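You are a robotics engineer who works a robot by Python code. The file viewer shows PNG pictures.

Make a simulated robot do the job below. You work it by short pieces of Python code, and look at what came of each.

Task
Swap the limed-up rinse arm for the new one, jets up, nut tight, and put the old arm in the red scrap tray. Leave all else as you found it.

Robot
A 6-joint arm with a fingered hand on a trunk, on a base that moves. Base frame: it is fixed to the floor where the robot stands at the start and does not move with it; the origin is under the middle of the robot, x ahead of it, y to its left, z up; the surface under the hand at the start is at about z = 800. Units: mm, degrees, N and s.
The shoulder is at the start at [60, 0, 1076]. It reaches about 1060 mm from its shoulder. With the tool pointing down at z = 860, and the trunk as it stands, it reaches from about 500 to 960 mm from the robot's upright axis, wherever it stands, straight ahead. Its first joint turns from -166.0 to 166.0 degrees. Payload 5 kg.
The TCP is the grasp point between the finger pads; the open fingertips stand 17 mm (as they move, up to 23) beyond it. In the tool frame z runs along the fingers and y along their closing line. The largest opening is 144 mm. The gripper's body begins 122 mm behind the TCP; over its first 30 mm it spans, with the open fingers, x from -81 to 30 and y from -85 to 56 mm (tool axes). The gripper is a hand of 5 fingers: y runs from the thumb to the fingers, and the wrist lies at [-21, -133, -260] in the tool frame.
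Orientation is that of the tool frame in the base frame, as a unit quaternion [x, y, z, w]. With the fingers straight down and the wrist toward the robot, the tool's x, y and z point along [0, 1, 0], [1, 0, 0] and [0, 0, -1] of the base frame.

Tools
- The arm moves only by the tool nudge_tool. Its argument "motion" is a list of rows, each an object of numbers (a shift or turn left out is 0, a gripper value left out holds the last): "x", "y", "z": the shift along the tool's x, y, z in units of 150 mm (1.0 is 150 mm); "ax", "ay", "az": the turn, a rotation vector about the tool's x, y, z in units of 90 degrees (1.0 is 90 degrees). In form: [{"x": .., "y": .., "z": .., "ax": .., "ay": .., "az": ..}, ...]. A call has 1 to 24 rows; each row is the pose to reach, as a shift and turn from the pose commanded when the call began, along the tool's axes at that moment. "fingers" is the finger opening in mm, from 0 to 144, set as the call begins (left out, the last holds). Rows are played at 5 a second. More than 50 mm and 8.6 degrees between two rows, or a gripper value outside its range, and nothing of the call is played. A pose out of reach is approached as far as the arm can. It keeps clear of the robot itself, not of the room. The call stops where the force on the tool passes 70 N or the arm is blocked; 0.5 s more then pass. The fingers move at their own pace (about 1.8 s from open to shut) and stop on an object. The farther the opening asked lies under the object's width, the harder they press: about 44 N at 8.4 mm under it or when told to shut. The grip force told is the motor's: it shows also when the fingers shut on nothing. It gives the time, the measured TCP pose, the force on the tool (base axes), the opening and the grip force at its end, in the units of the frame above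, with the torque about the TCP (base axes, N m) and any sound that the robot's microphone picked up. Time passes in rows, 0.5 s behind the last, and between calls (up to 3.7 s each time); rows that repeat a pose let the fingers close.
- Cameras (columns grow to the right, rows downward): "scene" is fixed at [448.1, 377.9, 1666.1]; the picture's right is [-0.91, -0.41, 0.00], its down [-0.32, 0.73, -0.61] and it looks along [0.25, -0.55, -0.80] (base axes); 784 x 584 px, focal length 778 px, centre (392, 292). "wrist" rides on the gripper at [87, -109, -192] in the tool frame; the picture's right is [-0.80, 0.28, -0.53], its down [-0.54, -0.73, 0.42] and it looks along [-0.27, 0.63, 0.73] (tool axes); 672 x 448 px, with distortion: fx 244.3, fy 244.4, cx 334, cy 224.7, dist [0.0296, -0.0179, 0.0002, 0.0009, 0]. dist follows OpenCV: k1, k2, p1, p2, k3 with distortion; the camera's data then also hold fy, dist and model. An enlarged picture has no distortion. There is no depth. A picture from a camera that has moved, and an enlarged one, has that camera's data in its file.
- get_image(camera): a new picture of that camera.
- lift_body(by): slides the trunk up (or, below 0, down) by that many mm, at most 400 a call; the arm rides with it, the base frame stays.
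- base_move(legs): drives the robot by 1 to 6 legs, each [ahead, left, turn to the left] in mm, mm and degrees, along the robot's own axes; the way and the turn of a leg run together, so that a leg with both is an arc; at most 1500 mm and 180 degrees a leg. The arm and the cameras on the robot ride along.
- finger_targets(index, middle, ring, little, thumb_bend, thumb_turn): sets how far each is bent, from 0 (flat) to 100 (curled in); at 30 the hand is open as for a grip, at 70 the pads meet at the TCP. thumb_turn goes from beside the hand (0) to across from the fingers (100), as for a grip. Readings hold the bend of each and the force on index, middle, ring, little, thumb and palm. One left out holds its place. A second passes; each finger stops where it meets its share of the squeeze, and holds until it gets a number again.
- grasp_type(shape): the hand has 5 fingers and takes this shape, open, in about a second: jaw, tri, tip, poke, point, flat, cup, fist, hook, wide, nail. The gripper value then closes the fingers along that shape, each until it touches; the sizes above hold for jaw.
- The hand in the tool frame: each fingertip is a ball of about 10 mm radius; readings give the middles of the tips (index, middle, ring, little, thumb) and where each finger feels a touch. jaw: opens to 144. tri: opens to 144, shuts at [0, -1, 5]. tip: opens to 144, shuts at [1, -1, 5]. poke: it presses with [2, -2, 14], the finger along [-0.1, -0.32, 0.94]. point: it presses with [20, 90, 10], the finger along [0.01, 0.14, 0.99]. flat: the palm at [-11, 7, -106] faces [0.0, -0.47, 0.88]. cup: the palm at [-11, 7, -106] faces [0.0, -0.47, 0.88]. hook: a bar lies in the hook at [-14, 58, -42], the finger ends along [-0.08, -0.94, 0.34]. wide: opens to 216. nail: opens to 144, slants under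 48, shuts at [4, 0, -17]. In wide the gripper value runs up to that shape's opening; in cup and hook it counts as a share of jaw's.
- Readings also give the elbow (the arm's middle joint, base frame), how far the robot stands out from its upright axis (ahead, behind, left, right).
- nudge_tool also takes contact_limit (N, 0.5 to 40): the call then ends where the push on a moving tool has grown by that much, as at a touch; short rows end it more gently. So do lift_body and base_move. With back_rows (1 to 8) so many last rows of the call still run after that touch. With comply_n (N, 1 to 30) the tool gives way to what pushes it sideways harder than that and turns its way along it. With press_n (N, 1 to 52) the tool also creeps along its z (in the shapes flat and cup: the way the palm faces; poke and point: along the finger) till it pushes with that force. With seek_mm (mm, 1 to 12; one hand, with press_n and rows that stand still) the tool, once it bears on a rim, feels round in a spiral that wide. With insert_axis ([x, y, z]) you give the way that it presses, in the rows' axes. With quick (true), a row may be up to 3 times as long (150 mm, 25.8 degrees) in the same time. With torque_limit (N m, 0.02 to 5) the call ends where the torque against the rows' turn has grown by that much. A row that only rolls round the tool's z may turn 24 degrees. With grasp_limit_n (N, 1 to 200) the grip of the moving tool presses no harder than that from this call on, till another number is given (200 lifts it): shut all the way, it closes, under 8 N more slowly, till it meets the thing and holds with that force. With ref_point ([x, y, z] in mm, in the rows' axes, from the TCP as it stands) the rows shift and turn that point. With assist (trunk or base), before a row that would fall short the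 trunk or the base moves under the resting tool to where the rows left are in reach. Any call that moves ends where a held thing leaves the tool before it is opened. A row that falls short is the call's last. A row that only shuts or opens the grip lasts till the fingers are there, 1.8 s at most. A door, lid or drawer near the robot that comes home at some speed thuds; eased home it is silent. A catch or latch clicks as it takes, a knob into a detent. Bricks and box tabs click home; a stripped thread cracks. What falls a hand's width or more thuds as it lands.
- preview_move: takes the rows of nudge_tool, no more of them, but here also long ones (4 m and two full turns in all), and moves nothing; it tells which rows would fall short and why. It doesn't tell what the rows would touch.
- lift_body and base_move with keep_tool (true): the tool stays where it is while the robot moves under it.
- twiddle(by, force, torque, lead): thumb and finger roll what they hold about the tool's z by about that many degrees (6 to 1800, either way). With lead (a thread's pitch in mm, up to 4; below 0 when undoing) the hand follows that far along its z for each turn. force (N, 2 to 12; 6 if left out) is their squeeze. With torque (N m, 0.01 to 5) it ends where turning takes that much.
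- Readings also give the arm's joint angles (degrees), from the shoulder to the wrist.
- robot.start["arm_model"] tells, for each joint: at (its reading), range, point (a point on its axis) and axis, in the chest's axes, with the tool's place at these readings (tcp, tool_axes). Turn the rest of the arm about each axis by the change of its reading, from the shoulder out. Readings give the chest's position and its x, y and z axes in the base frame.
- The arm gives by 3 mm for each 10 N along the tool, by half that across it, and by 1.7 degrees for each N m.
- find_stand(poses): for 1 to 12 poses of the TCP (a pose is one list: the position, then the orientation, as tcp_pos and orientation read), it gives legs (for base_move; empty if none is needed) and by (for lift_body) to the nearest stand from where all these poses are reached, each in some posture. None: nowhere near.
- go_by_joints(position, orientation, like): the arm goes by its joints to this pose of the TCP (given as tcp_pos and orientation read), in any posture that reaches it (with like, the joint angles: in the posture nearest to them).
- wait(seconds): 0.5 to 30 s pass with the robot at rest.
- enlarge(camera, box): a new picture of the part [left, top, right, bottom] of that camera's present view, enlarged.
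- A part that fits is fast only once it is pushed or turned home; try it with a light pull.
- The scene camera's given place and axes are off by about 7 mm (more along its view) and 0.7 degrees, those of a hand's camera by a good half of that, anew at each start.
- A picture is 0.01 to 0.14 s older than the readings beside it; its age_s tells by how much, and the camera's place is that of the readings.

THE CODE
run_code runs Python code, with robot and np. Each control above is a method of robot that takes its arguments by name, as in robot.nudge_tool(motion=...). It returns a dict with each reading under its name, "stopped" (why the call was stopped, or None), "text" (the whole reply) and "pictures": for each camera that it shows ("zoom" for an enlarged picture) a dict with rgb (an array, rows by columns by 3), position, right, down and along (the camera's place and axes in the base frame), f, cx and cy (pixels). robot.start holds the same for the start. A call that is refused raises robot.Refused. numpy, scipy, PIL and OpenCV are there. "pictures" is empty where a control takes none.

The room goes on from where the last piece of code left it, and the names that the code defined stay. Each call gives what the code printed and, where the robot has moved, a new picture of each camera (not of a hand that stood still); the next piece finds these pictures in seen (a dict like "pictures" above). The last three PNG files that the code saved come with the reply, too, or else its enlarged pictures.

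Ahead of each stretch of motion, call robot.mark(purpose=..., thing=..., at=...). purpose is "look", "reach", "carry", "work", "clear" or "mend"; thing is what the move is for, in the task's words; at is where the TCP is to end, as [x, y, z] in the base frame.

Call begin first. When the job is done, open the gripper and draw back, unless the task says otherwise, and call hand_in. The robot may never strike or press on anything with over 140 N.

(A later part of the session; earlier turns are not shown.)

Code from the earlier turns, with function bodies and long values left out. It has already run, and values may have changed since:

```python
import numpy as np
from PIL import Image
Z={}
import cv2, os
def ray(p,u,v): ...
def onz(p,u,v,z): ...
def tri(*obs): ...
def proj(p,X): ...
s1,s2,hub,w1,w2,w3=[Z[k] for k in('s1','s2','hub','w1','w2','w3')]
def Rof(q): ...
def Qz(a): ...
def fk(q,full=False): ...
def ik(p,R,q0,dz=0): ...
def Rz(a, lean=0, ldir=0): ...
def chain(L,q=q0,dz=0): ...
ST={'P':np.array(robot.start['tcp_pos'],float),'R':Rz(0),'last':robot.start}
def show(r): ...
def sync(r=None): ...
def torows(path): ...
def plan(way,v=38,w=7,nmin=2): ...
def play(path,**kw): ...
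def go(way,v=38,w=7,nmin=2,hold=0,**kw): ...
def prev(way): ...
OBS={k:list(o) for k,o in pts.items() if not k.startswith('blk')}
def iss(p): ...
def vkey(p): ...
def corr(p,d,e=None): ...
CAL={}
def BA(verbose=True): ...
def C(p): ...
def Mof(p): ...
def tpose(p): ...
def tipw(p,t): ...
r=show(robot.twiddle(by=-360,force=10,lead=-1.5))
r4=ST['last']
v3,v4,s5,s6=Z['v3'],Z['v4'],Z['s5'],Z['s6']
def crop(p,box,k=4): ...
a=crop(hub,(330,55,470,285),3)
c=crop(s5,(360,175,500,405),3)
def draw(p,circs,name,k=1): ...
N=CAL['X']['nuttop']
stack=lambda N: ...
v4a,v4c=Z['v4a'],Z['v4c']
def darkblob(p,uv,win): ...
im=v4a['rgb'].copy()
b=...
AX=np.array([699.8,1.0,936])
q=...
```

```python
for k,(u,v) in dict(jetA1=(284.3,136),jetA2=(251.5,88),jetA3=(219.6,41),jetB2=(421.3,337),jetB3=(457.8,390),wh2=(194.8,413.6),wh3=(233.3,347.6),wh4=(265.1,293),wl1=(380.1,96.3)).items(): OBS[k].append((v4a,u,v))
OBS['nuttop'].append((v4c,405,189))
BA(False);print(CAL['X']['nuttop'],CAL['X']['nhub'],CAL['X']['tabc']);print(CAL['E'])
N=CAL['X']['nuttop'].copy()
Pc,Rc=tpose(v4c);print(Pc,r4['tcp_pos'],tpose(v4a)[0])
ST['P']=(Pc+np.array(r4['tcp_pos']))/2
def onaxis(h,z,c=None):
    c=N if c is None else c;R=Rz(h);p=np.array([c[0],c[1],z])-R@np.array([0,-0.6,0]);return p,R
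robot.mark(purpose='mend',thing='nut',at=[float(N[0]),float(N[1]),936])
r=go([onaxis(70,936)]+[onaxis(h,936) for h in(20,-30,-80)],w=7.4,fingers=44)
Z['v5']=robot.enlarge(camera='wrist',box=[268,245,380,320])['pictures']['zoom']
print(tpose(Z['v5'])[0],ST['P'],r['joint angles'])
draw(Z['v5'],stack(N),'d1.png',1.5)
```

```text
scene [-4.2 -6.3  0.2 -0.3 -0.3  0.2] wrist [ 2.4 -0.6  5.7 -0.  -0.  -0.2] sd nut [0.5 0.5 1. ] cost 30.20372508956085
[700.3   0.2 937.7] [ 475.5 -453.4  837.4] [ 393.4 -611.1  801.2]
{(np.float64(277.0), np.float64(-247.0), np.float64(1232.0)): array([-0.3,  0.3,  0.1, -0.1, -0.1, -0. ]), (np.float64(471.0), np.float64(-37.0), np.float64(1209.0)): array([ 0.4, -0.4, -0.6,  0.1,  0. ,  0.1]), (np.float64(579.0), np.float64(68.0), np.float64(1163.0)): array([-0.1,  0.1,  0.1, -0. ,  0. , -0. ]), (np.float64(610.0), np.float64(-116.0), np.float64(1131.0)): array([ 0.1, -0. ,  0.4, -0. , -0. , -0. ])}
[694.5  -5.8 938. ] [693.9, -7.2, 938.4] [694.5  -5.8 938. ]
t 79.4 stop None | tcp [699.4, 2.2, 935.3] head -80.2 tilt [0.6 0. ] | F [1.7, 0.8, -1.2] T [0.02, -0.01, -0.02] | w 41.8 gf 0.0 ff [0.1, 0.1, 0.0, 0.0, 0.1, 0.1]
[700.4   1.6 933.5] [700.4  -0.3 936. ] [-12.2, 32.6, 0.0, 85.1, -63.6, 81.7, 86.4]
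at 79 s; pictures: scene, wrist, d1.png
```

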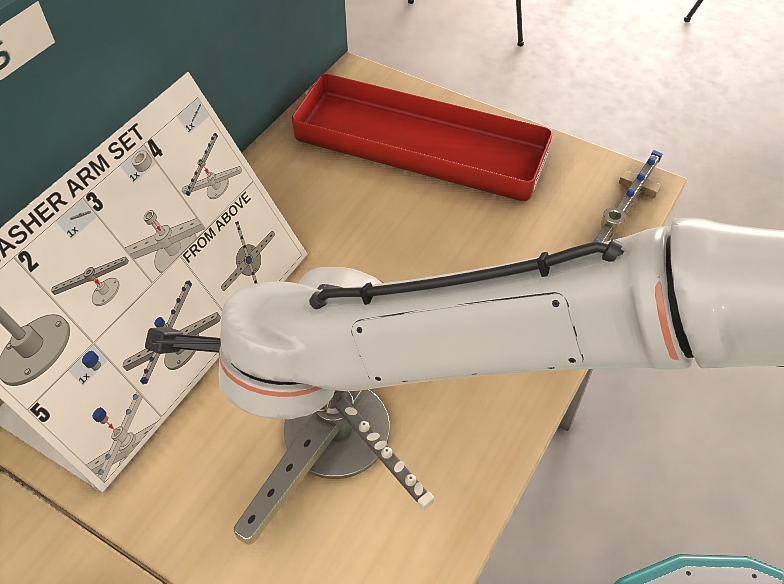

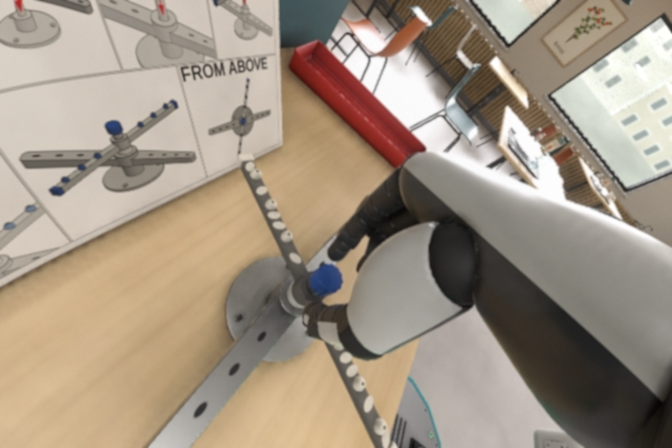

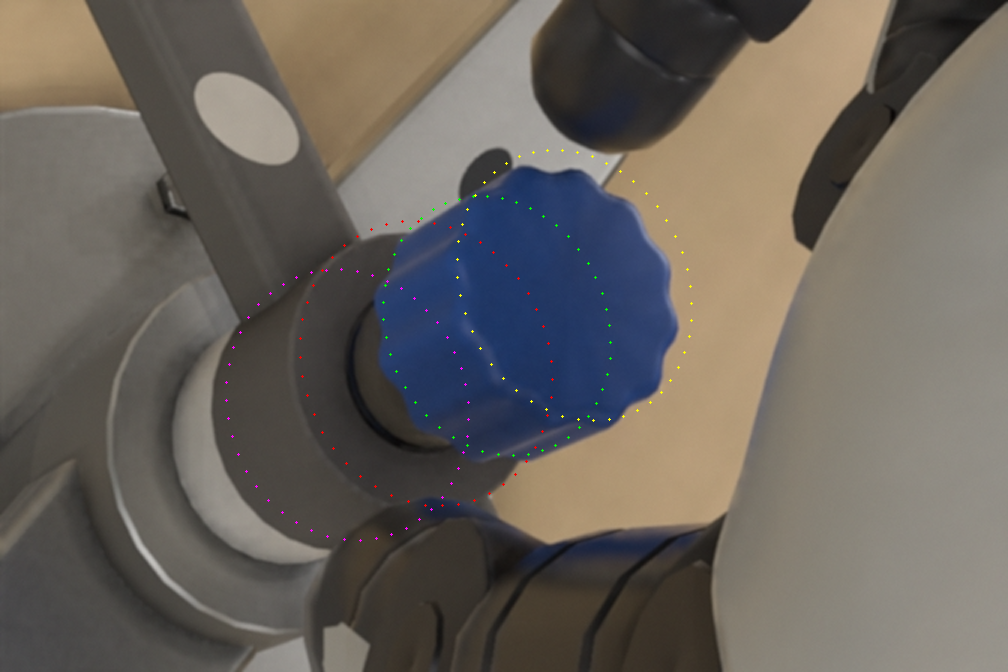

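```python
r5=ST['last'];v5=Z['v5']
v5a=Z['v5a']=robot.enlarge(camera='wrist',box=[170,150,420,440])['pictures']['zoom']
for k in ('jetB1','jetB2','jetB3','jetA2','jetA3','wl2','wl3','wl1'):
    uv=proj(C(v5a),CAL['X'][k]);b=darkblob(v5a,uv+[-1,1],14 if k[0]=='w' else 4);print(k,uv,b)
    if b and np.linalg.norm(b[0]-uv)<5: OBS[k].append((v5a,b[0][0]-.3,b[0][1]-.3))
OBS['nuttop'].append((v5,378,196))
BA(False);N=CAL['X']['nuttop'].copy();print(N,CAL['X']['nhub'],CAL['X']['tabc'],CAL['E'][vkey(v5)])
for nm,p,uv in(('v3',v3,(354,209)),('v5',v5,(378,196))):
    P,R=tpose(p);q=corr(p,CAL['w']);X=onz(q,*uv,N[2]);print(nm,X,R.T@(X-P))
```

```text
jetB1 [326.9 129.9] (array([326.2, 130.6]), np.int32(9))
jetB2 [301.7  79.4] (array([301.2,  80.6]), np.int32(9))
jetB3 [277.8  31.7] (array([277.5,  33. ]), np.int32(6))
jetA2 [441.1 358.2] (array([440.7, 361.5]), np.int32(13))
jetA3 [474.5 424.7] (array([473.6, 427.9]), np.int32(13))
wl2 [191.6 397.3] (array([190.6, 400.7]), np.int32(259))
wl3 [243.2 336.1] (array([242.5, 338.9]), np.int32(179))
wl1 [125.9 475.6] None
scene [-4.8 -5.8 -0.2 -0.2 -0.2  0.2] wrist [ 2.8 -1.   5.6 -0.  -0.1 -0.2] sd nut [0.4 0.4 0.8] cost 32.86968735887715
[700.4   0.6 937.7] [ 475.5 -453.1  838. ] [ 393.5 -610.3  802.4] [ 0.4 -0.4  0.2  0.   0.  -0. ]
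v3 [700.8   1.1 937.7] [ 0.2  0.2 -2.4]
v5 [700.6   1.6 937.7] [ 0.2  0.1 -4.2]
at 79 s; pictures: 056_zoom.png
```

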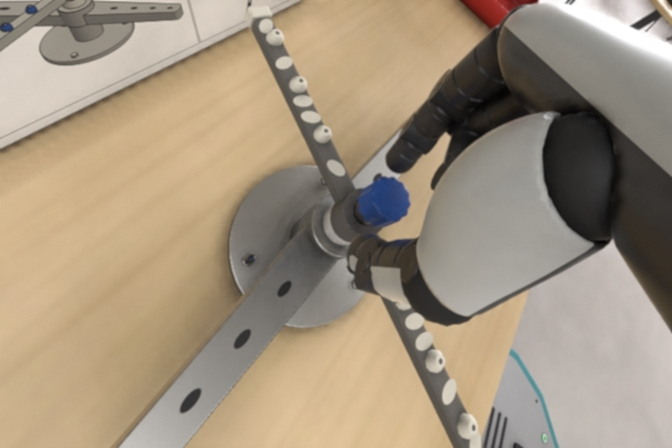

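```python
ST['P']=np.array([700.5,0.8,934.4]);N=np.array([700.5,0.8,937.7])
def onaxis(h,z,c=None):
    c=N if c is None else c;return np.array([c[0],c[1],z]),Rz(h)
robot.mark(purpose='work',thing='nut',at=[700.5,0.8,934.4])
r=play([onaxis(-80,934.4)]*2,fingers=0,grasp_limit_n=200);print(r['text'])
r=play([onaxis(h,934.4) for h in np.linspace(-80,-60,9)[1:]],torque_limit=0.9);print(r['text'])
Z['v6']=robot.enlarge(camera='wrist',box=[268,245,380,320])['pictures']['zoom']
```

```text
t 81.1 stop None | tcp [699.9, 1.7, 934.8] head -79.9 tilt [ 0.5 -0.3] | F [2.2, -1.7, 0.6] T [-0.04, -0.05, 0.03] | w 17.3 gf 22.0 ff [35.7, 0.0, 0.1, 0.0, 33.8, 0.1]
clock: 81.1
tcp_pos: [699.9, 1.7, 934.8]
orientation: [0.996, 0.088, 0.004, 0.003]
ft_force: [2.2, -1.7, 0.6]
mean force: [-0.18, -0.91, -0.17]
ft_torque: [-0.04, -0.05, 0.03]
grip_width: 17.3
grasp_force: 22.0
shape: tip
bend: [64.0, 98.0, 100.0, 100.0, 64.0, 100.0]
finger forces: [35.7, 0.0, 0.1, 0.0, 33.8, 0.1]
fingertips: [[1.8, 19.9, 6.1], [-12.3, -5.6, -78.0], [-34.5, -9.0, -88.6], [-51.3, -10.3, -96.4], [0.7, -20.9, 3.7]]
touch: [[-0.4, 13.9, 5.4], -, -, -, [-0.9, -13.7, 4.6]]
joint angles: [-12.2, 32.7, 0.0, 85.1, -63.8, 81.6, 86.3]
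elbow: [279.9, 45.6, 1350.8]
joints allow a turn about the tool's z of: [70.0, -60.0]
trunk travel left (down, up): [-485.0, 105.0]
robot x, y, heading: [-0.1, 1.2, 0.1]
stands out: [780.0, 319.0, 319.0, 319.0]
chest position: [1.5, 1.1, 1075.9]
chest axes: [[1.0, 0.0, -0.0016], [0.0, 1.0, -0.0006], [0.0016, 0.0006, 1.0]]
t 83.2 stop None | tcp [698.0, 0.1, 935.0] head -60.7 tilt [ 0.1 -0.1] | F [-7.6, -0.2, 0.0] T [-0.12, 0.05, -0.26] | w 17.2 gf 44.3 ff [38.6, 0.1, 0.1, 0.0, 40.7, 0.0]
clock: 83.2
tcp_pos: [698.0, 0.1, 935.0]
orientation: [0.968, 0.253, 0.001, 0.001]
ft_force: [-7.6, -0.2, 0.0]
ft_torque: [-0.12, 0.05, -0.26]
grip_width: 17.2
grasp_force: 44.3
shape: tip
bend: [63.0, 100.0, 100.0, 100.0, 64.0, 100.0]
finger forces: [38.6, 0.1, 0.1, 0.0, 40.7, 0.0]
fingertips: [[-0.6, 19.6, 5.7], [-12.2, -3.0, -84.2], [-35.9, -5.5, -92.3], [-52.8, -7.9, -100.3], [6.4, -18.4, 4.4]]
touch: [[1.0, 13.9, 6.1], -, -, -, [4.5, -12.2, 4.4]]
joint angles: [-10.8, 26.3, 0.0, 95.0, -62.0, 64.0, 79.6]
elbow: [249.4, 37.2, 1377.4]
joints allow a turn about the tool's z of: [90.0, -40.0]
trunk travel left (down, up): [-485.0, 105.0]
robot x, y, heading: [-0.1, 1.2, 0.1]
stands out: [753.0, 319.0, 319.0, 319.0]
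chest position: [0.7, 1.2, 1076.0]
chest axes: [[1.0, 0.0001, -0.0008], [-0.0001, 1.0, -0.0006], [0.0008, 0.0006, 1.0]]
at 83 s; pictures: scene, wrist, 059_zoom.png
```

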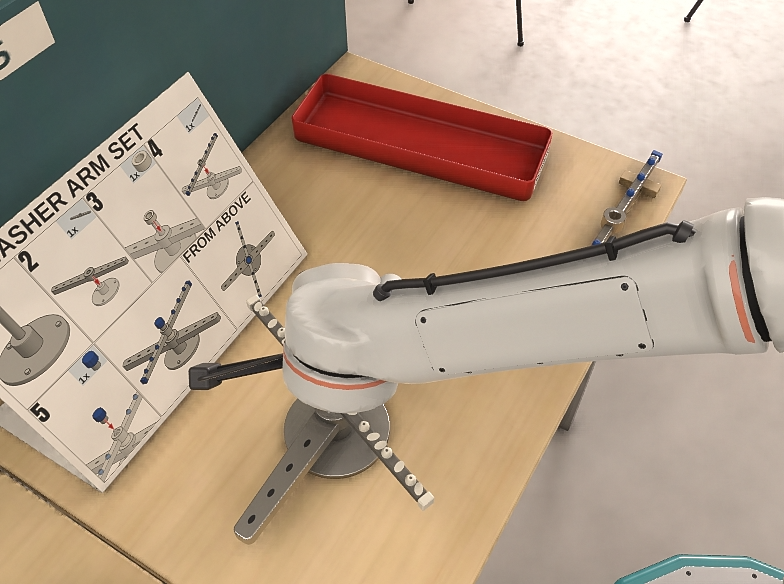

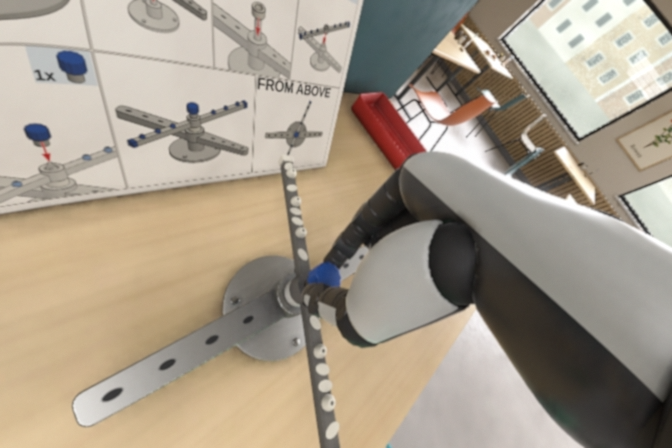

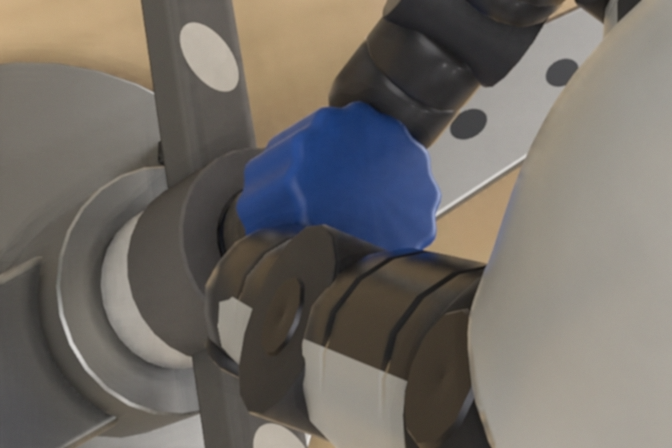

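```python
v6=Z['v6']
def bluemask(p):
    a=p['rgb'].astype(float);return (a[...,2]-a[...,0])/(a.sum(2)+30)
def topview(p,z,c=None,k=14,half=20):
    c=N if c is None else c;q=C(p)
    xs,ys=np.meshgrid(np.arange(-half,half,1/k),np.arange(half,-half,-1/k))
    X=np.stack([c[0]+xs,c[1]+ys,np.full_like(xs,z)],-1)-q['position'];d=X@q['along']
    return cv2.remap(p['rgb'],(q['cx']-.5+q['f']*(X@q['right'])/d).astype('f4'),(q['cy']-.5+q['f']*(X@q['down'])/d).astype('f4'),cv2.INTER_CUBIC)
def spokes(im,ph=0):
    im=im.copy();h=im.shape[0]//2
    for a in np.radians(np.arange(0,360,30)+ph):
        cv2.line(im,(int(h+.55*h*np.cos(a)),int(h-.55*h*np.sin(a))),(int(h+.9*h*np.cos(a)),int(h-.9*h*np.sin(a))),(255,255,0),1)
    return im
Image.fromarray(np.vstack([np.hstack([spokes(topview(p,N[2])) for p in(hub,v4c)]),np.hstack([spokes(topview(p,N[2])) for p in(v5,v6)])])).save('d1.png')
```

```text
at 83 s; pictures: d1.png
```

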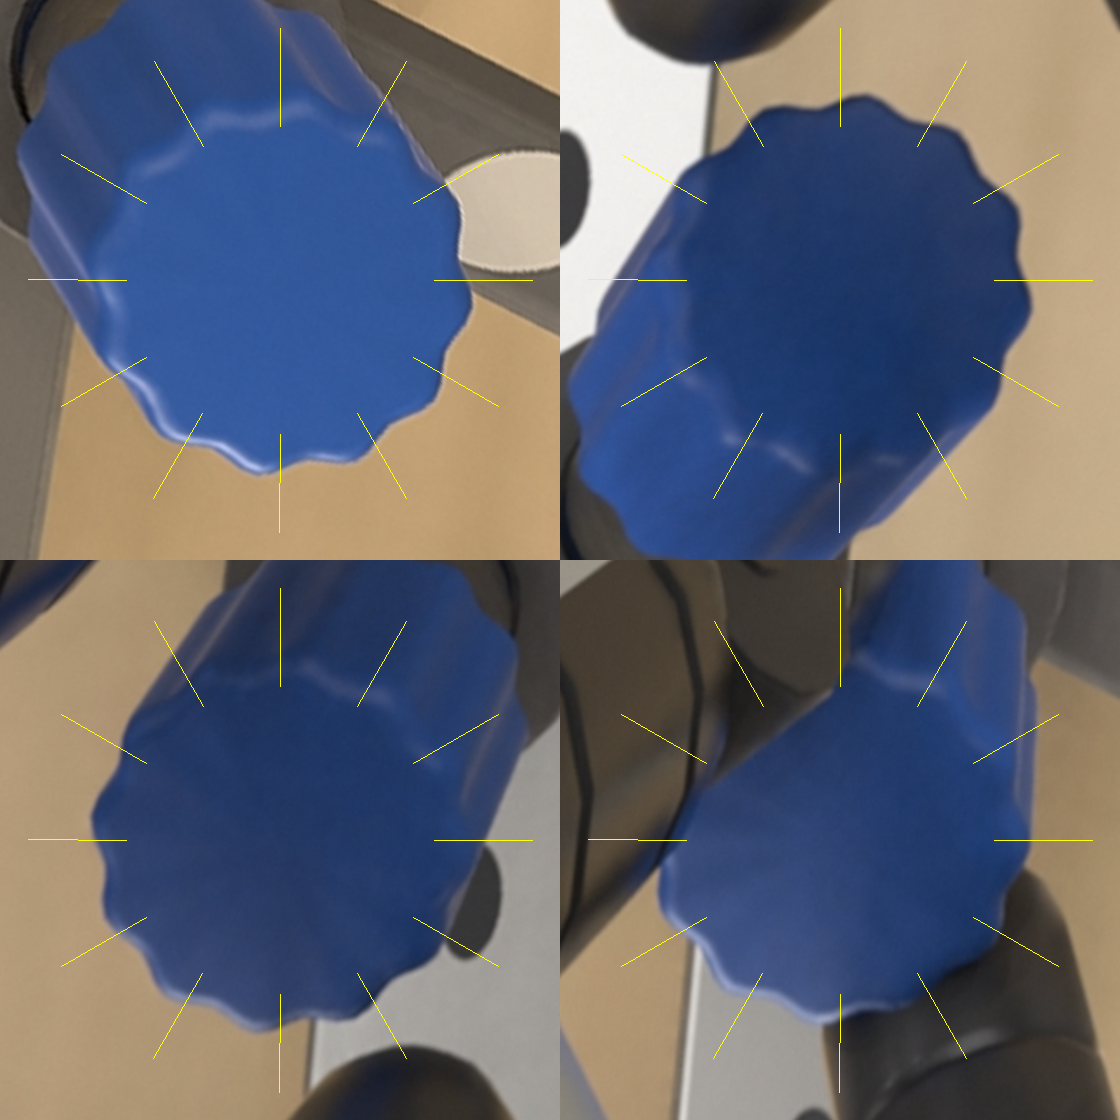

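```python
r=play([onaxis(h,934.4) for h in np.linspace(-60,-45,7)[1:]],torque_limit=0.7);print(r['fingertips'],r.get('touch'),r.get('sound'))
v7=Z['v7']=robot.enlarge(camera='wrist',box=[268,245,380,320])['pictures']['zoom']
Image.fromarray(np.hstack([spokes(topview(p,N[2])) for p in(v6,v7)])).save('d1.png')
```

```text
t 84.9 stop None | tcp [701.9, 4.3, 934.6] head -45.0 tilt [0.6 0.3] | F [4.7, 3.9, 0.7] T [-0.01, -0.25, -0.02] | w 17.3 gf 44.1 ff [41.4, 0.0, 0.0, 0.1, 40.3, 0.0]
[[1.8, 20.2, 5.4], [-12.2, -3.0, -84.2], [-35.9, -5.5, -92.3], [-52.8, -7.9, -100.3], [-8.5, -19.4, 2.3]] [[-0.2, 14.2, 6.6], None, None, None, [-7.3, -12.2, 4.0]] None
at 85 s; pictures: scene, wrist, d1.png
```

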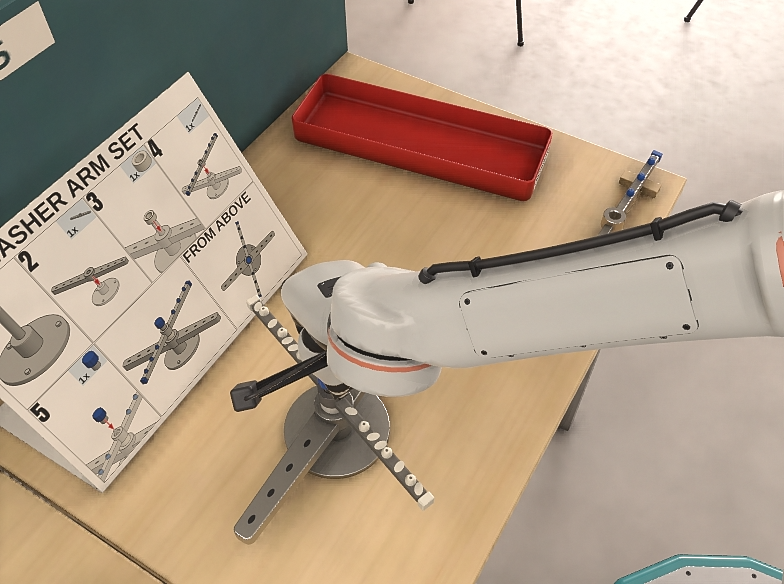

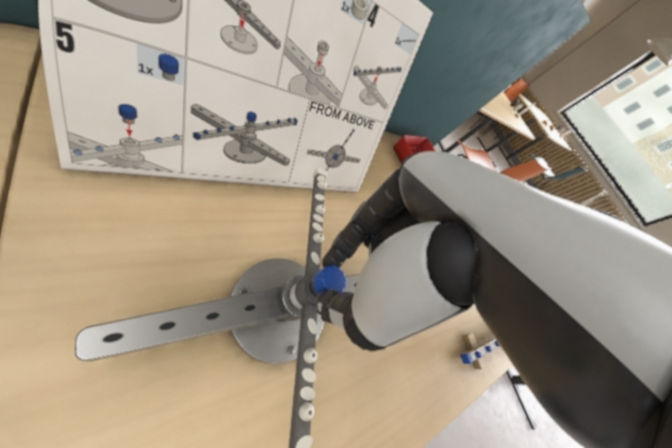

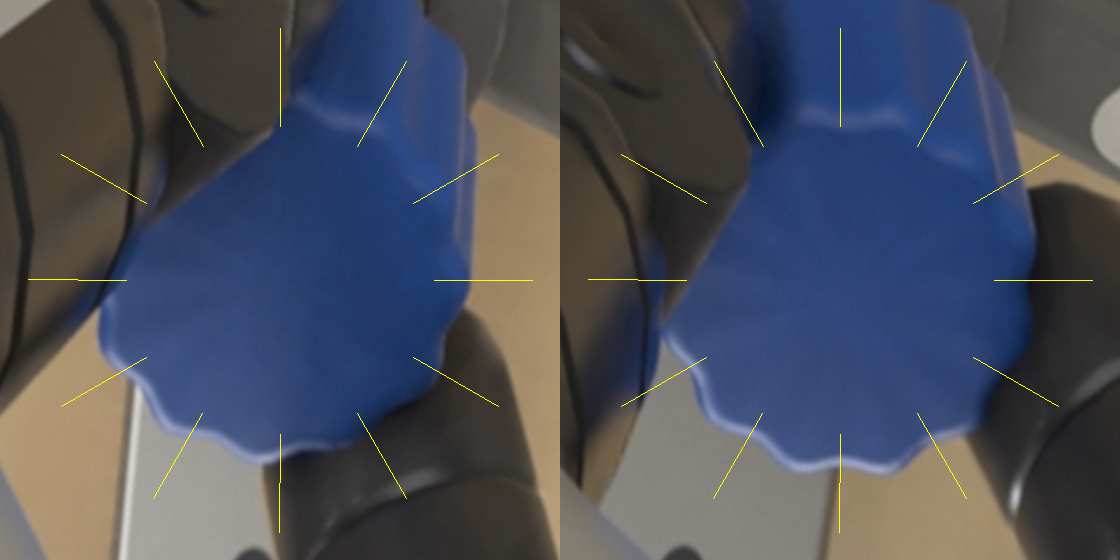

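```python
hs=np.r_[-42,np.linspace(-36,87,17),90]
r=play([onaxis(h,934.4+(h+45)/360*1.5) for h in hs],fingers=0,grasp_limit_n=9);print(r['fingertips'],r.get('touch'),r.get('sound'))
v8=Z['v8']=robot.enlarge(camera='wrist',box=[268,245,380,320])['pictures']['zoom']
s8=Z['s8']=robot.enlarge(camera='scene',box=[265,330,395,427])['pictures']['zoom']
Image.fromarray(np.hstack([spokes(topview(p,N[2])) for p in(v4c,v8)])).save('d1.png')
Image.fromarray(np.hstack([crop(p,(360,175,500,405),3) for p in(s6,s8)])).save('cmp.png')
print(tpose(v8)[0],ST['P'])
```

```text
t 89.1 stop None | tcp [700.5, 0.1, 936.0] head 90.1 tilt [0.3 0.1] | F [-3.1, 2.6, 0.3] T [0.07, -0.02, 0.01] | w 19.2 gf 9.7 ff [10.5, 0.0, 0.0, 0.0, 7.6, 0.0]
[[1.2, 20.4, 6.2], [-12.2, -3.0, -84.2], [-34.5, -4.7, -92.6], [-52.8, -7.9, -100.3], [1.8, -22.9, 3.9]] [[-0.6, 12.3, 6.3], None, None, None, [1.7, -13.9, 4.4]] None
[700.6   0.5 934.1] [700.5   0.8 935. ]
at 89 s; pictures: scene, wrist, d1.png, cmp.png
```

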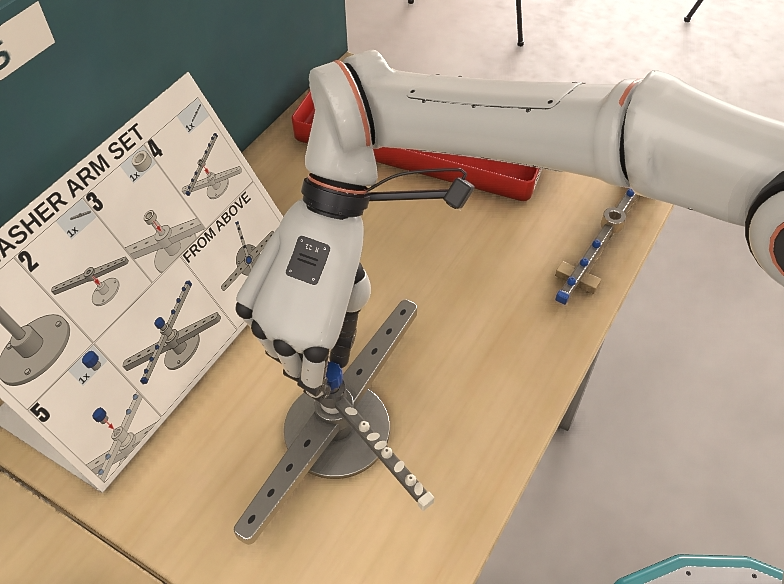

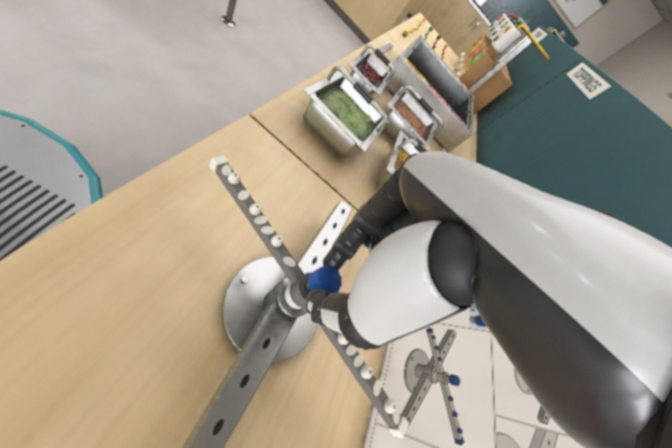

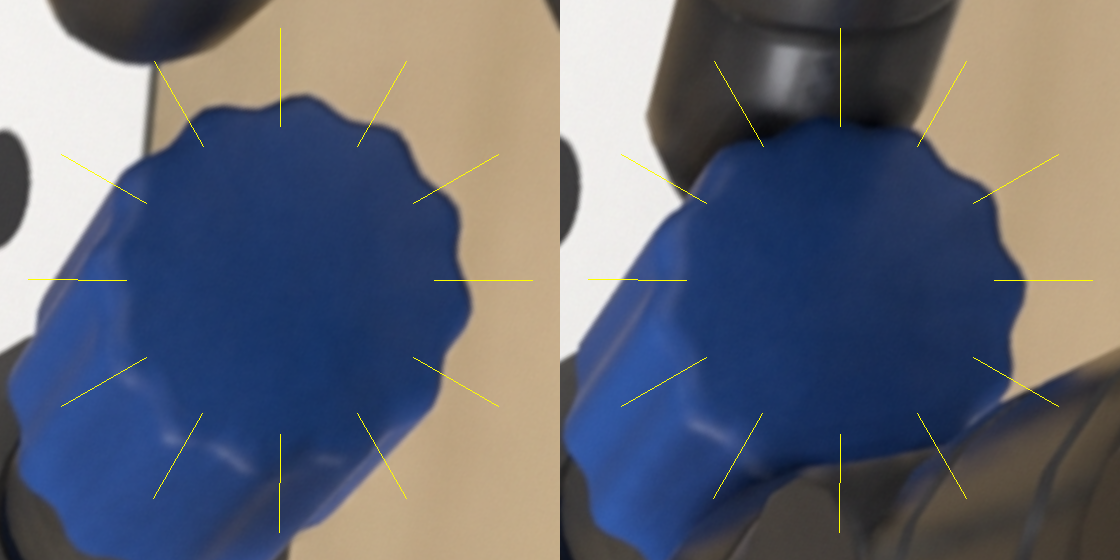

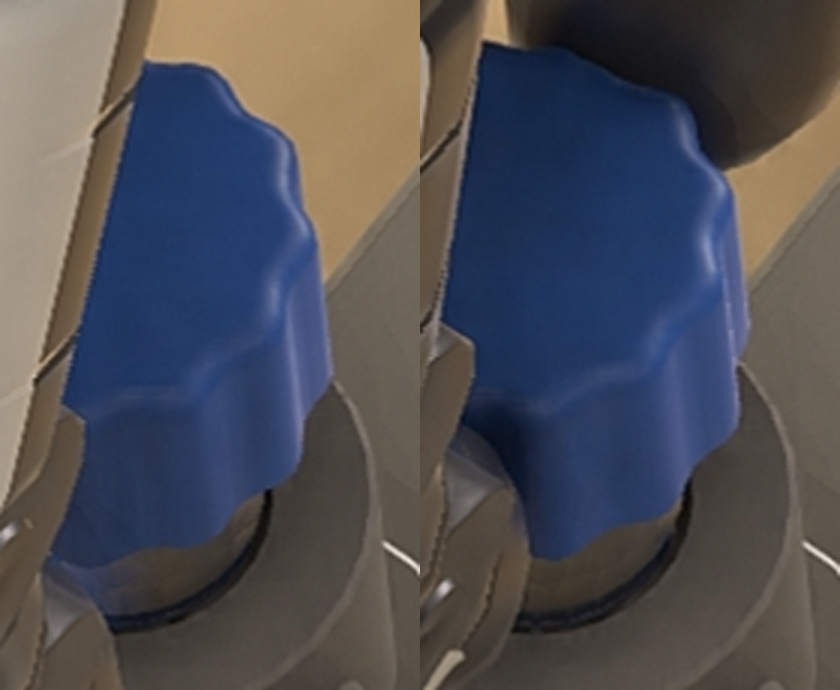

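```python
def ease(n,ramp=2.0):
    k=np.arange(n)+.5;sp=np.minimum(1,np.minimum(k,n-k)/ramp);return np.cumsum(sp)/sp.sum()
def head(): return np.degrees(np.arctan2(ST['R'][1,1],ST['R'][0,1]))
def swing(h1,z1,fingers=40):
    h0,z0=head(),ST['P'][2];n=int(np.ceil(abs(h1-h0)/8.4))+2
    n=min(n,23)
    ramp=min(2.0,max(.5,n-abs(h1-h0)/8.5))
    return play([(ST['P'].copy(),ST['R'])]+[onaxis(h0+(h1-h0)*s,z0+(z1-z0)*s) for s in ease(n,ramp)],fingers=fingers)
def stroke(h1,z1,grip=9,hold=0,**kw):
    h0,z0=head(),ST['P'][2];n=min(int(np.ceil(abs(h1-h0)/8.4))+2,23-hold)
    ramp=min(2.0,max(.5,n-abs(h1-h0)/8.5))
    path=[(ST['P'].copy(),ST['R'])]+[onaxis(h0+(h1-h0)*s,z0+(z1-z0)*s) for s in ease(n,ramp)]
    r=play(path+[path[-1]]*hold,fingers=0,grasp_limit_n=grip,**kw);print(r['fingertips'][0],r['fingertips'][4],r.get('touch'),r.get('sound'));return r
ZN=935.7
swing(-90,ZN)
r=stroke(90,ZN+2.8)
r=robot.wait(seconds=0.5);print(r['ft_force'],r.get('mean force'))
s9=Z['s9']=robot.enlarge(camera='scene',box=[265,330,395,427])['pictures']['zoom']
Image.fromarray(np.hstack([crop(p,(360,160,500,405),3) for p in(s6,s8,s9)])).save('cmp.png')
```

```text
t 95.3 stop None | tcp [700.9, 0.9, 936.3] head -90.2 tilt [ 0.2 -0.1] | F [-1.1, 0.5, 1.2] T [-0.01, 0.0, -0.01] | w 40.9 gf 0.0 ff [0.0, 0.1, 0.0, 0.0, 0.0, 0.1]
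t 101.7 stop None | tcp [700.3, 0.6, 938.4] head 90.0 tilt [0.7 0.3] | F [-3.7, 1.4, -2.0] T [0.03, -0.01, -0.02] | w 23.0 gf 8.5 ff [8.9, 0.1, 0.0, 0.0, 6.8, 0.1]
[0.4, 20.2, 5.9] [0.6, -22.5, 4.0] [[1.0, 12.9, 5.3], None, None, None, [1.1, -12.8, 4.0]] None
[-3.5, 1.1, -2.2] [-3.27, 1.62, -1.76]
at 102 s; pictures: scene, wrist, cmp.png
```

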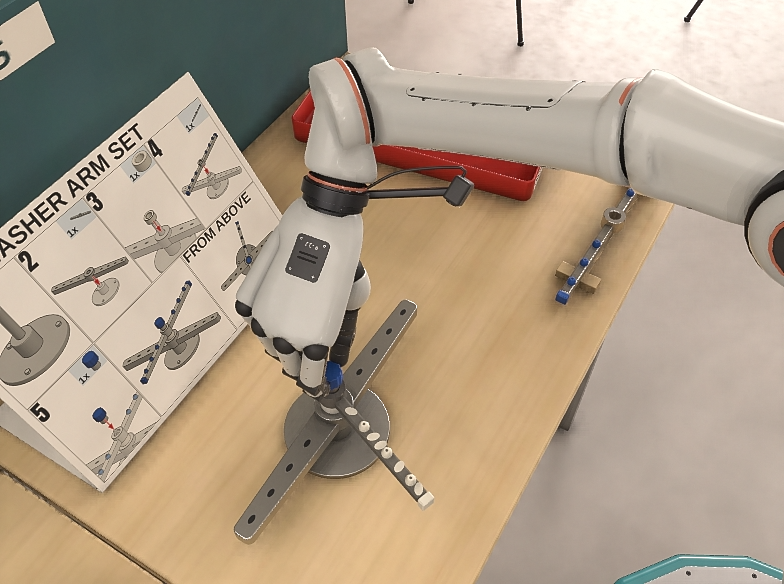

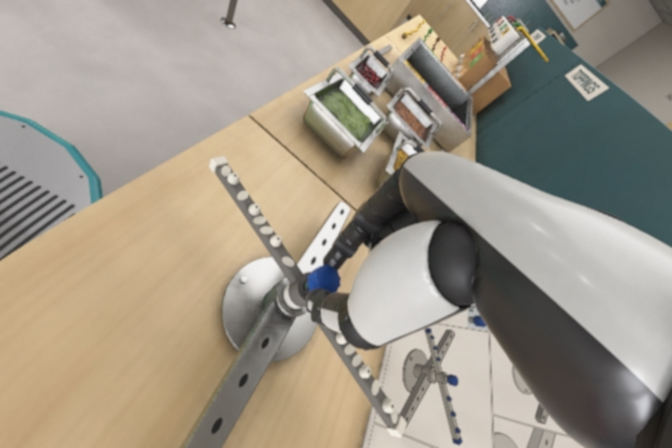

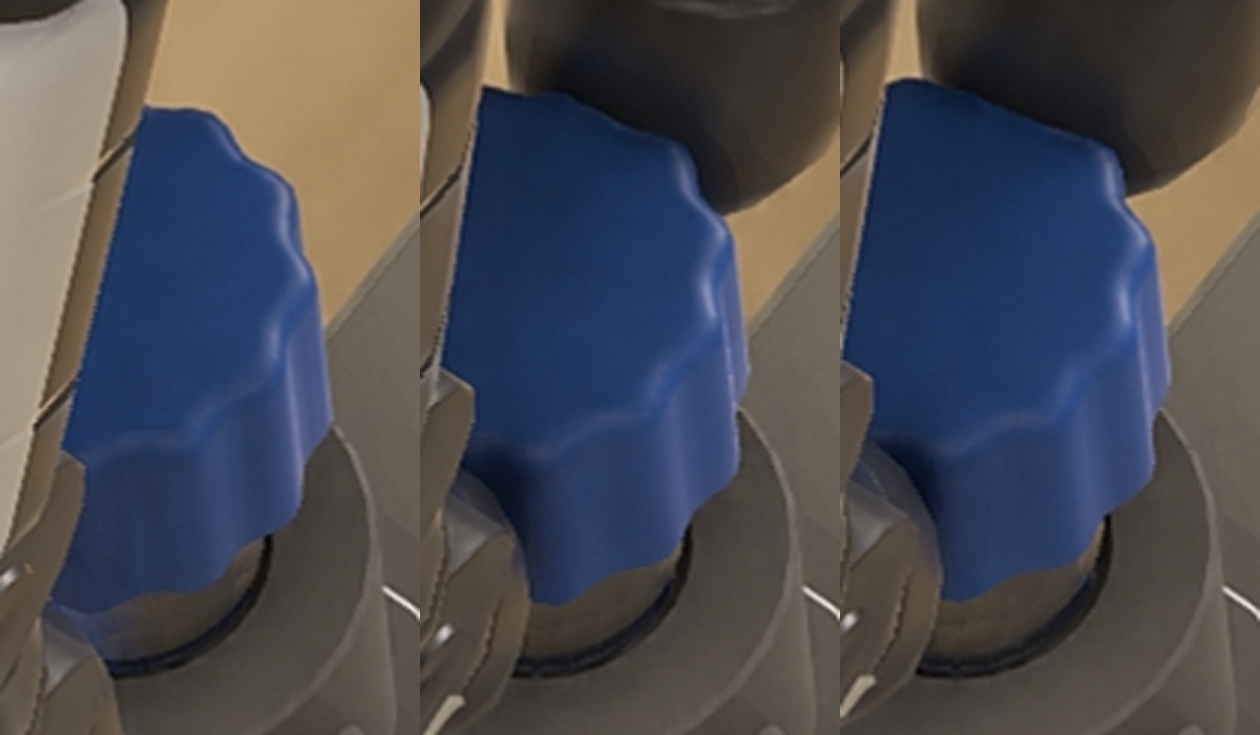

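```python
def onaxis(h,z,c=None):
    c=N if c is None else c;s=np.clip(h/90,0,1)
    return np.array([c[0]-.8*s,c[1]+.3*s,z]),Rz(h)
ZN=935.8;NS=2;shots=[s9]
for i in range(3):
    robot.mark(purpose='work',thing='nut',at=[699.7,1.1,ZN+3])
    r=swing(-90,ZN)
    if r['stopped']: break
    r=stroke(90,ZN+3.0);NS+=1;ZN+=.7
    w=robot.wait(seconds=0.5);print('mean',w.get('mean force'))
    shots.append(robot.enlarge(camera='scene',box=[265,330,395,427])['pictures']['zoom'])
    if r['stopped'] or w['mean force'][2]>-0.9: break
Image.fromarray(np.hstack([crop(p,(370,160,490,405),3) for p in shots])).save('cmp.png')
```

```text
t 108.7 stop None | tcp [701.7, 1.6, 938.2] head -89.8 tilt [ 0.5 -0.1] | F [0.0, -0.3, 0.3] T [-0.03, 0.0, 0.01] | w 40.4 gf 0.1 ff [0.0, 0.1, 0.1, 0.1, 0.0, 0.0]
t 115.0 stop None | tcp [699.3, 1.0, 938.3] head 89.8 tilt [0.6 0.1] | F [-1.9, 1.4, -0.3] T [0.04, 0.04, -0.01] | w 22.4 gf 8.9 ff [8.8, 0.1, 0.0, 0.0, 6.9, 0.0]
[1.1, 19.5, 5.8] [-0.5, -23.2, 3.7] [[0.7, 11.8, 6.3], None, None, None, [-0.5, -13.6, 3.8]] None
mean [-1.33, 2.23, -1.07]
t 121.7 stop None | tcp [700.6, 0.7, 939.2] head -90.0 tilt [0.5 0.3] | F [0.2, -0.8, -1.2] T [0.01, 0.01, 0.03] | w 40.3 gf 0.1 ff [0.1, 0.0, 0.1, 0.0, 0.0, 0.1]
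t 127.8 stop None | tcp [700.4, -1.5, 939.7] head 90.0 tilt [0.6 0.1] | F [-1.8, -2.2, -2.7] T [-0.04, 0.03, -0.03] | w 23.7 gf 9.4 ff [6.6, 0.0, 0.0, 0.0, 8.9, 0.0]
[0.4, 20.5, 4.5] [1.7, -21.2, 3.6] [[2.3, 14.4, 5.3], None, None, None, [1.3, -12.3, 4.5]] None
mean [0.04, -2.63, -2.61]
t 135.2 stop None | tcp [698.9, 0.8, 940.2] head -90.1 tilt [ 0.6 -0.1] | F [-0.6, 0.8, 0.4] T [0.01, -0.02, -0.01] | w 39.2 gf 0.0 ff [0.0, 0.0, 0.1, 0.0, 0.0, 0.0]
t 141.4 stop None | tcp [701.0, -1.0, 940.7] head 90.0 tilt [0.3 0. ] | F [-0.7, -0.6, -2.8] T [0.0, -0.04, -0.02] | w 21.7 gf 9.3 ff [7.4, 0.0, 0.0, 0.0, 7.8, 0.0]
[0.8, 21.1, 5.8] [0.6, -20.9, 4.0] [[1.4, 13.8, 6.8], None, None, None, [0.4, -13.6, 4.0]] None
mean [-0.15, -0.8, -3.07]
at 142 s; pictures: scene, wrist, cmp.png
```

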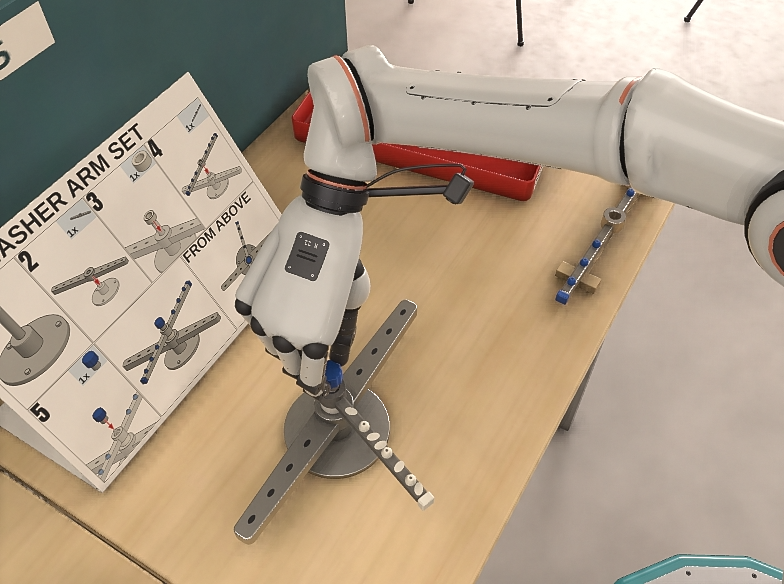

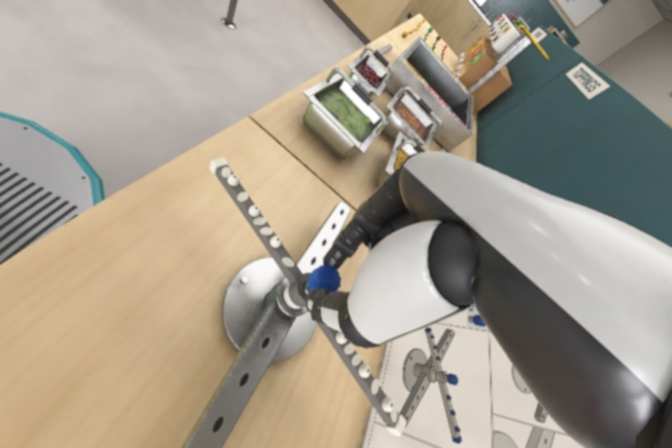

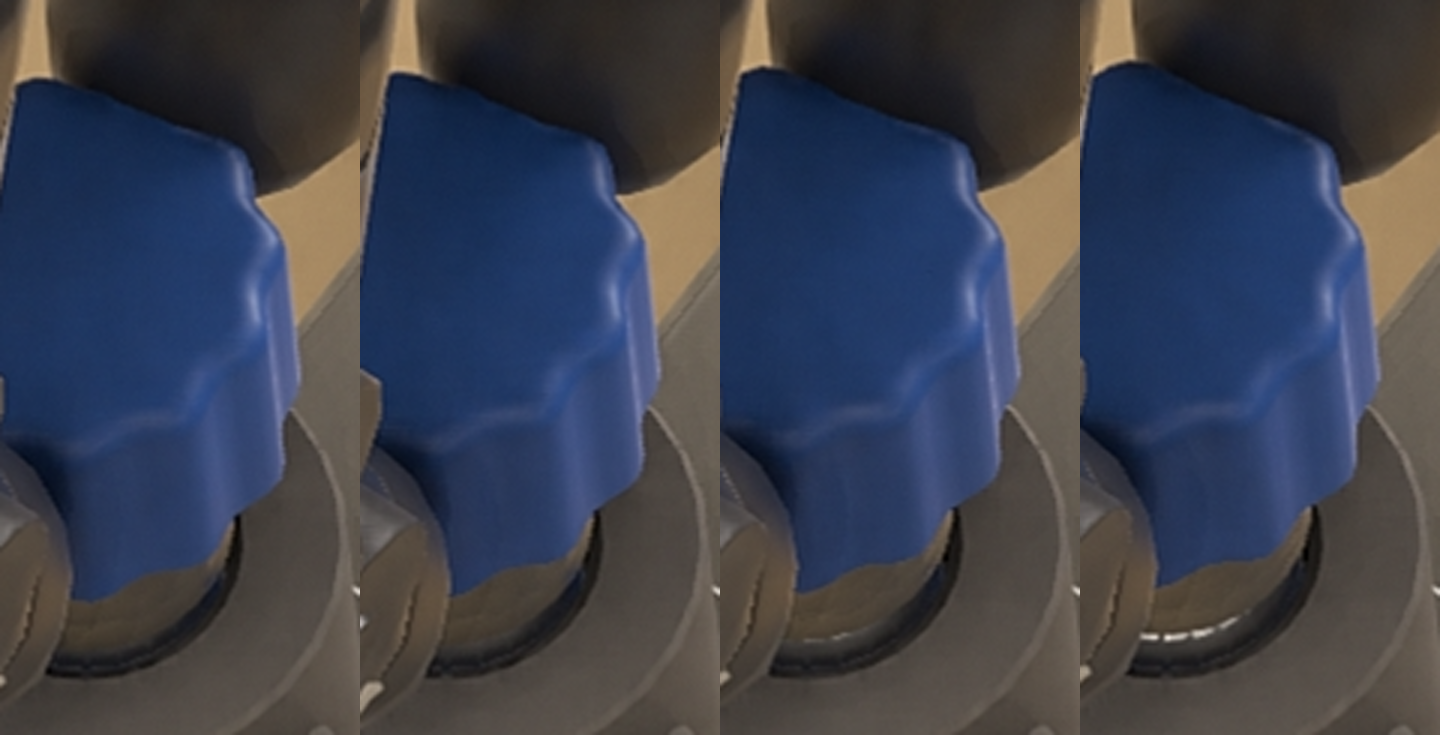

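```python
shots=shots[-1:];ZN=937.6
for i in range(4):
    robot.mark(purpose='work',thing='nut',at=[699.7,1.1,ZN+3])
    r=swing(-90,ZN)
    if r['stopped']: break
    r=stroke(90,ZN+3.0);NS+=1;ZN+=.625
    w=robot.wait(seconds=0.5);print(NS,'mean',w.get('mean force'))
    shots.append(robot.enlarge(camera='scene',box=[265,330,395,427])['pictures']['zoom'])
    if r['stopped'] or w['mean force'][2]>-1.0: break
Image.fromarray(np.hstack([crop(p,(370,150,490,405),2.5) for p in shots])).save('cmp.png')
```

```text
t 148.3 stop None | tcp [700.2, 0.6, 938.3] head -89.9 tilt [ 0.5 -0.1] | F [0.1, -0.4, -0.3] T [-0.01, 0.02, -0.04] | w 38.9 gf 0.0 ff [0.0, 0.0, 0.0, 0.0, 0.1, 0.0]
t 154.5 stop None | tcp [699.9, 0.6, 939.7] head 90.0 tilt [0.2 0. ] | F [-1.4, 0.4, -5.3] T [0.01, 0.0, -0.01] | w 20.5 gf 9.5 ff [7.6, 0.0, 0.0, 0.1, 7.1, 0.1]
[0.7, 19.3, 5.3] [0.9, -22.6, 4.3] [[0.6, 12.9, 5.9], None, None, None, [-0.3, -13.6, 5.1]] None
6 mean [-1.38, 0.93, -4.65]
t 162.3 stop None | tcp [699.6, 0.7, 939.4] head -89.8 tilt [0.3 0. ] | F [0.5, -0.8, -0.4] T [0.02, -0.01, 0.03] | w 39.1 gf 0.0 ff [0.0, 0.1, 0.1, 0.1, 0.0, 0.0]
t 168.5 stop None | tcp [699.5, 0.7, 942.0] head 90.2 tilt [0.7 0.2] | F [-3.4, 0.8, -2.0] T [0.04, 0.04, -0.04] | w 19.4 gf 9.3 ff [9.5, 0.1, 0.0, 0.1, 8.5, 0.1]
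[1.1, 20.4, 6.7] [0.3, -22.7, 4.3] [[-0.2, 12.7, 4.8], None, None, None, [1.3, -14.0, 4.1]] None
7 mean [-1.5, 1.15, -2.58]
t 175.5 stop None | tcp [699.9, 1.6, 939.4] head -90.2 tilt [ 0.1 -0.1] | F [0.5, 0.9, 0.1] T [-0.02, 0.05, 0.0] | w 39.5 gf 0.0 ff [0.1, 0.0, 0.1, 0.0, 0.0, 0.1]
t 181.6 stop None | tcp [699.6, 0.9, 943.0] head 90.0 tilt [0.8 0.1] | F [0.5, 0.2, -3.7] T [0.02, -0.03, 0.0] | w 21.3 gf 8.4 ff [7.3, 0.0, 0.0, 0.0, 8.2, 0.0]
[1.3, 20.2, 6.0] [-0.5, -22.5, 3.7] [[0.8, 12.7, 6.4], None, None, None, [0.3, -13.8, 3.9]] None
8 mean [0.83, -1.04, -4.0]
t 188.9 stop None | tcp [700.3, 0.2, 940.4] head -90.1 tilt [0.2 0.2] | F [0.0, 0.5, 0.0] T [0.02, 0.01, -0.01] | w 38.1 gf 0.1 ff [0.0, 0.0, 0.0, 0.0, 0.0, 0.1]
t 195.0 stop None | tcp [700.8, 0.6, 944.3] head 89.9 tilt [0.7 0.1] | F [-0.5, -0.5, 1.2] T [0.02, -0.03, -0.03] | w 19.5 gf 8.8 ff [8.8, 0.0, 0.0, 0.0, 8.3, 0.0]
[0.9, 20.6, 5.7] [1.2, -22.0, 3.7] [[1.4, 12.1, 5.9], None, None, None, [1.0, -13.3, 3.9]] None
9 mean [0.19, 0.16, 0.54]
at 196 s; pictures: scene, wrist, cmp.png
```

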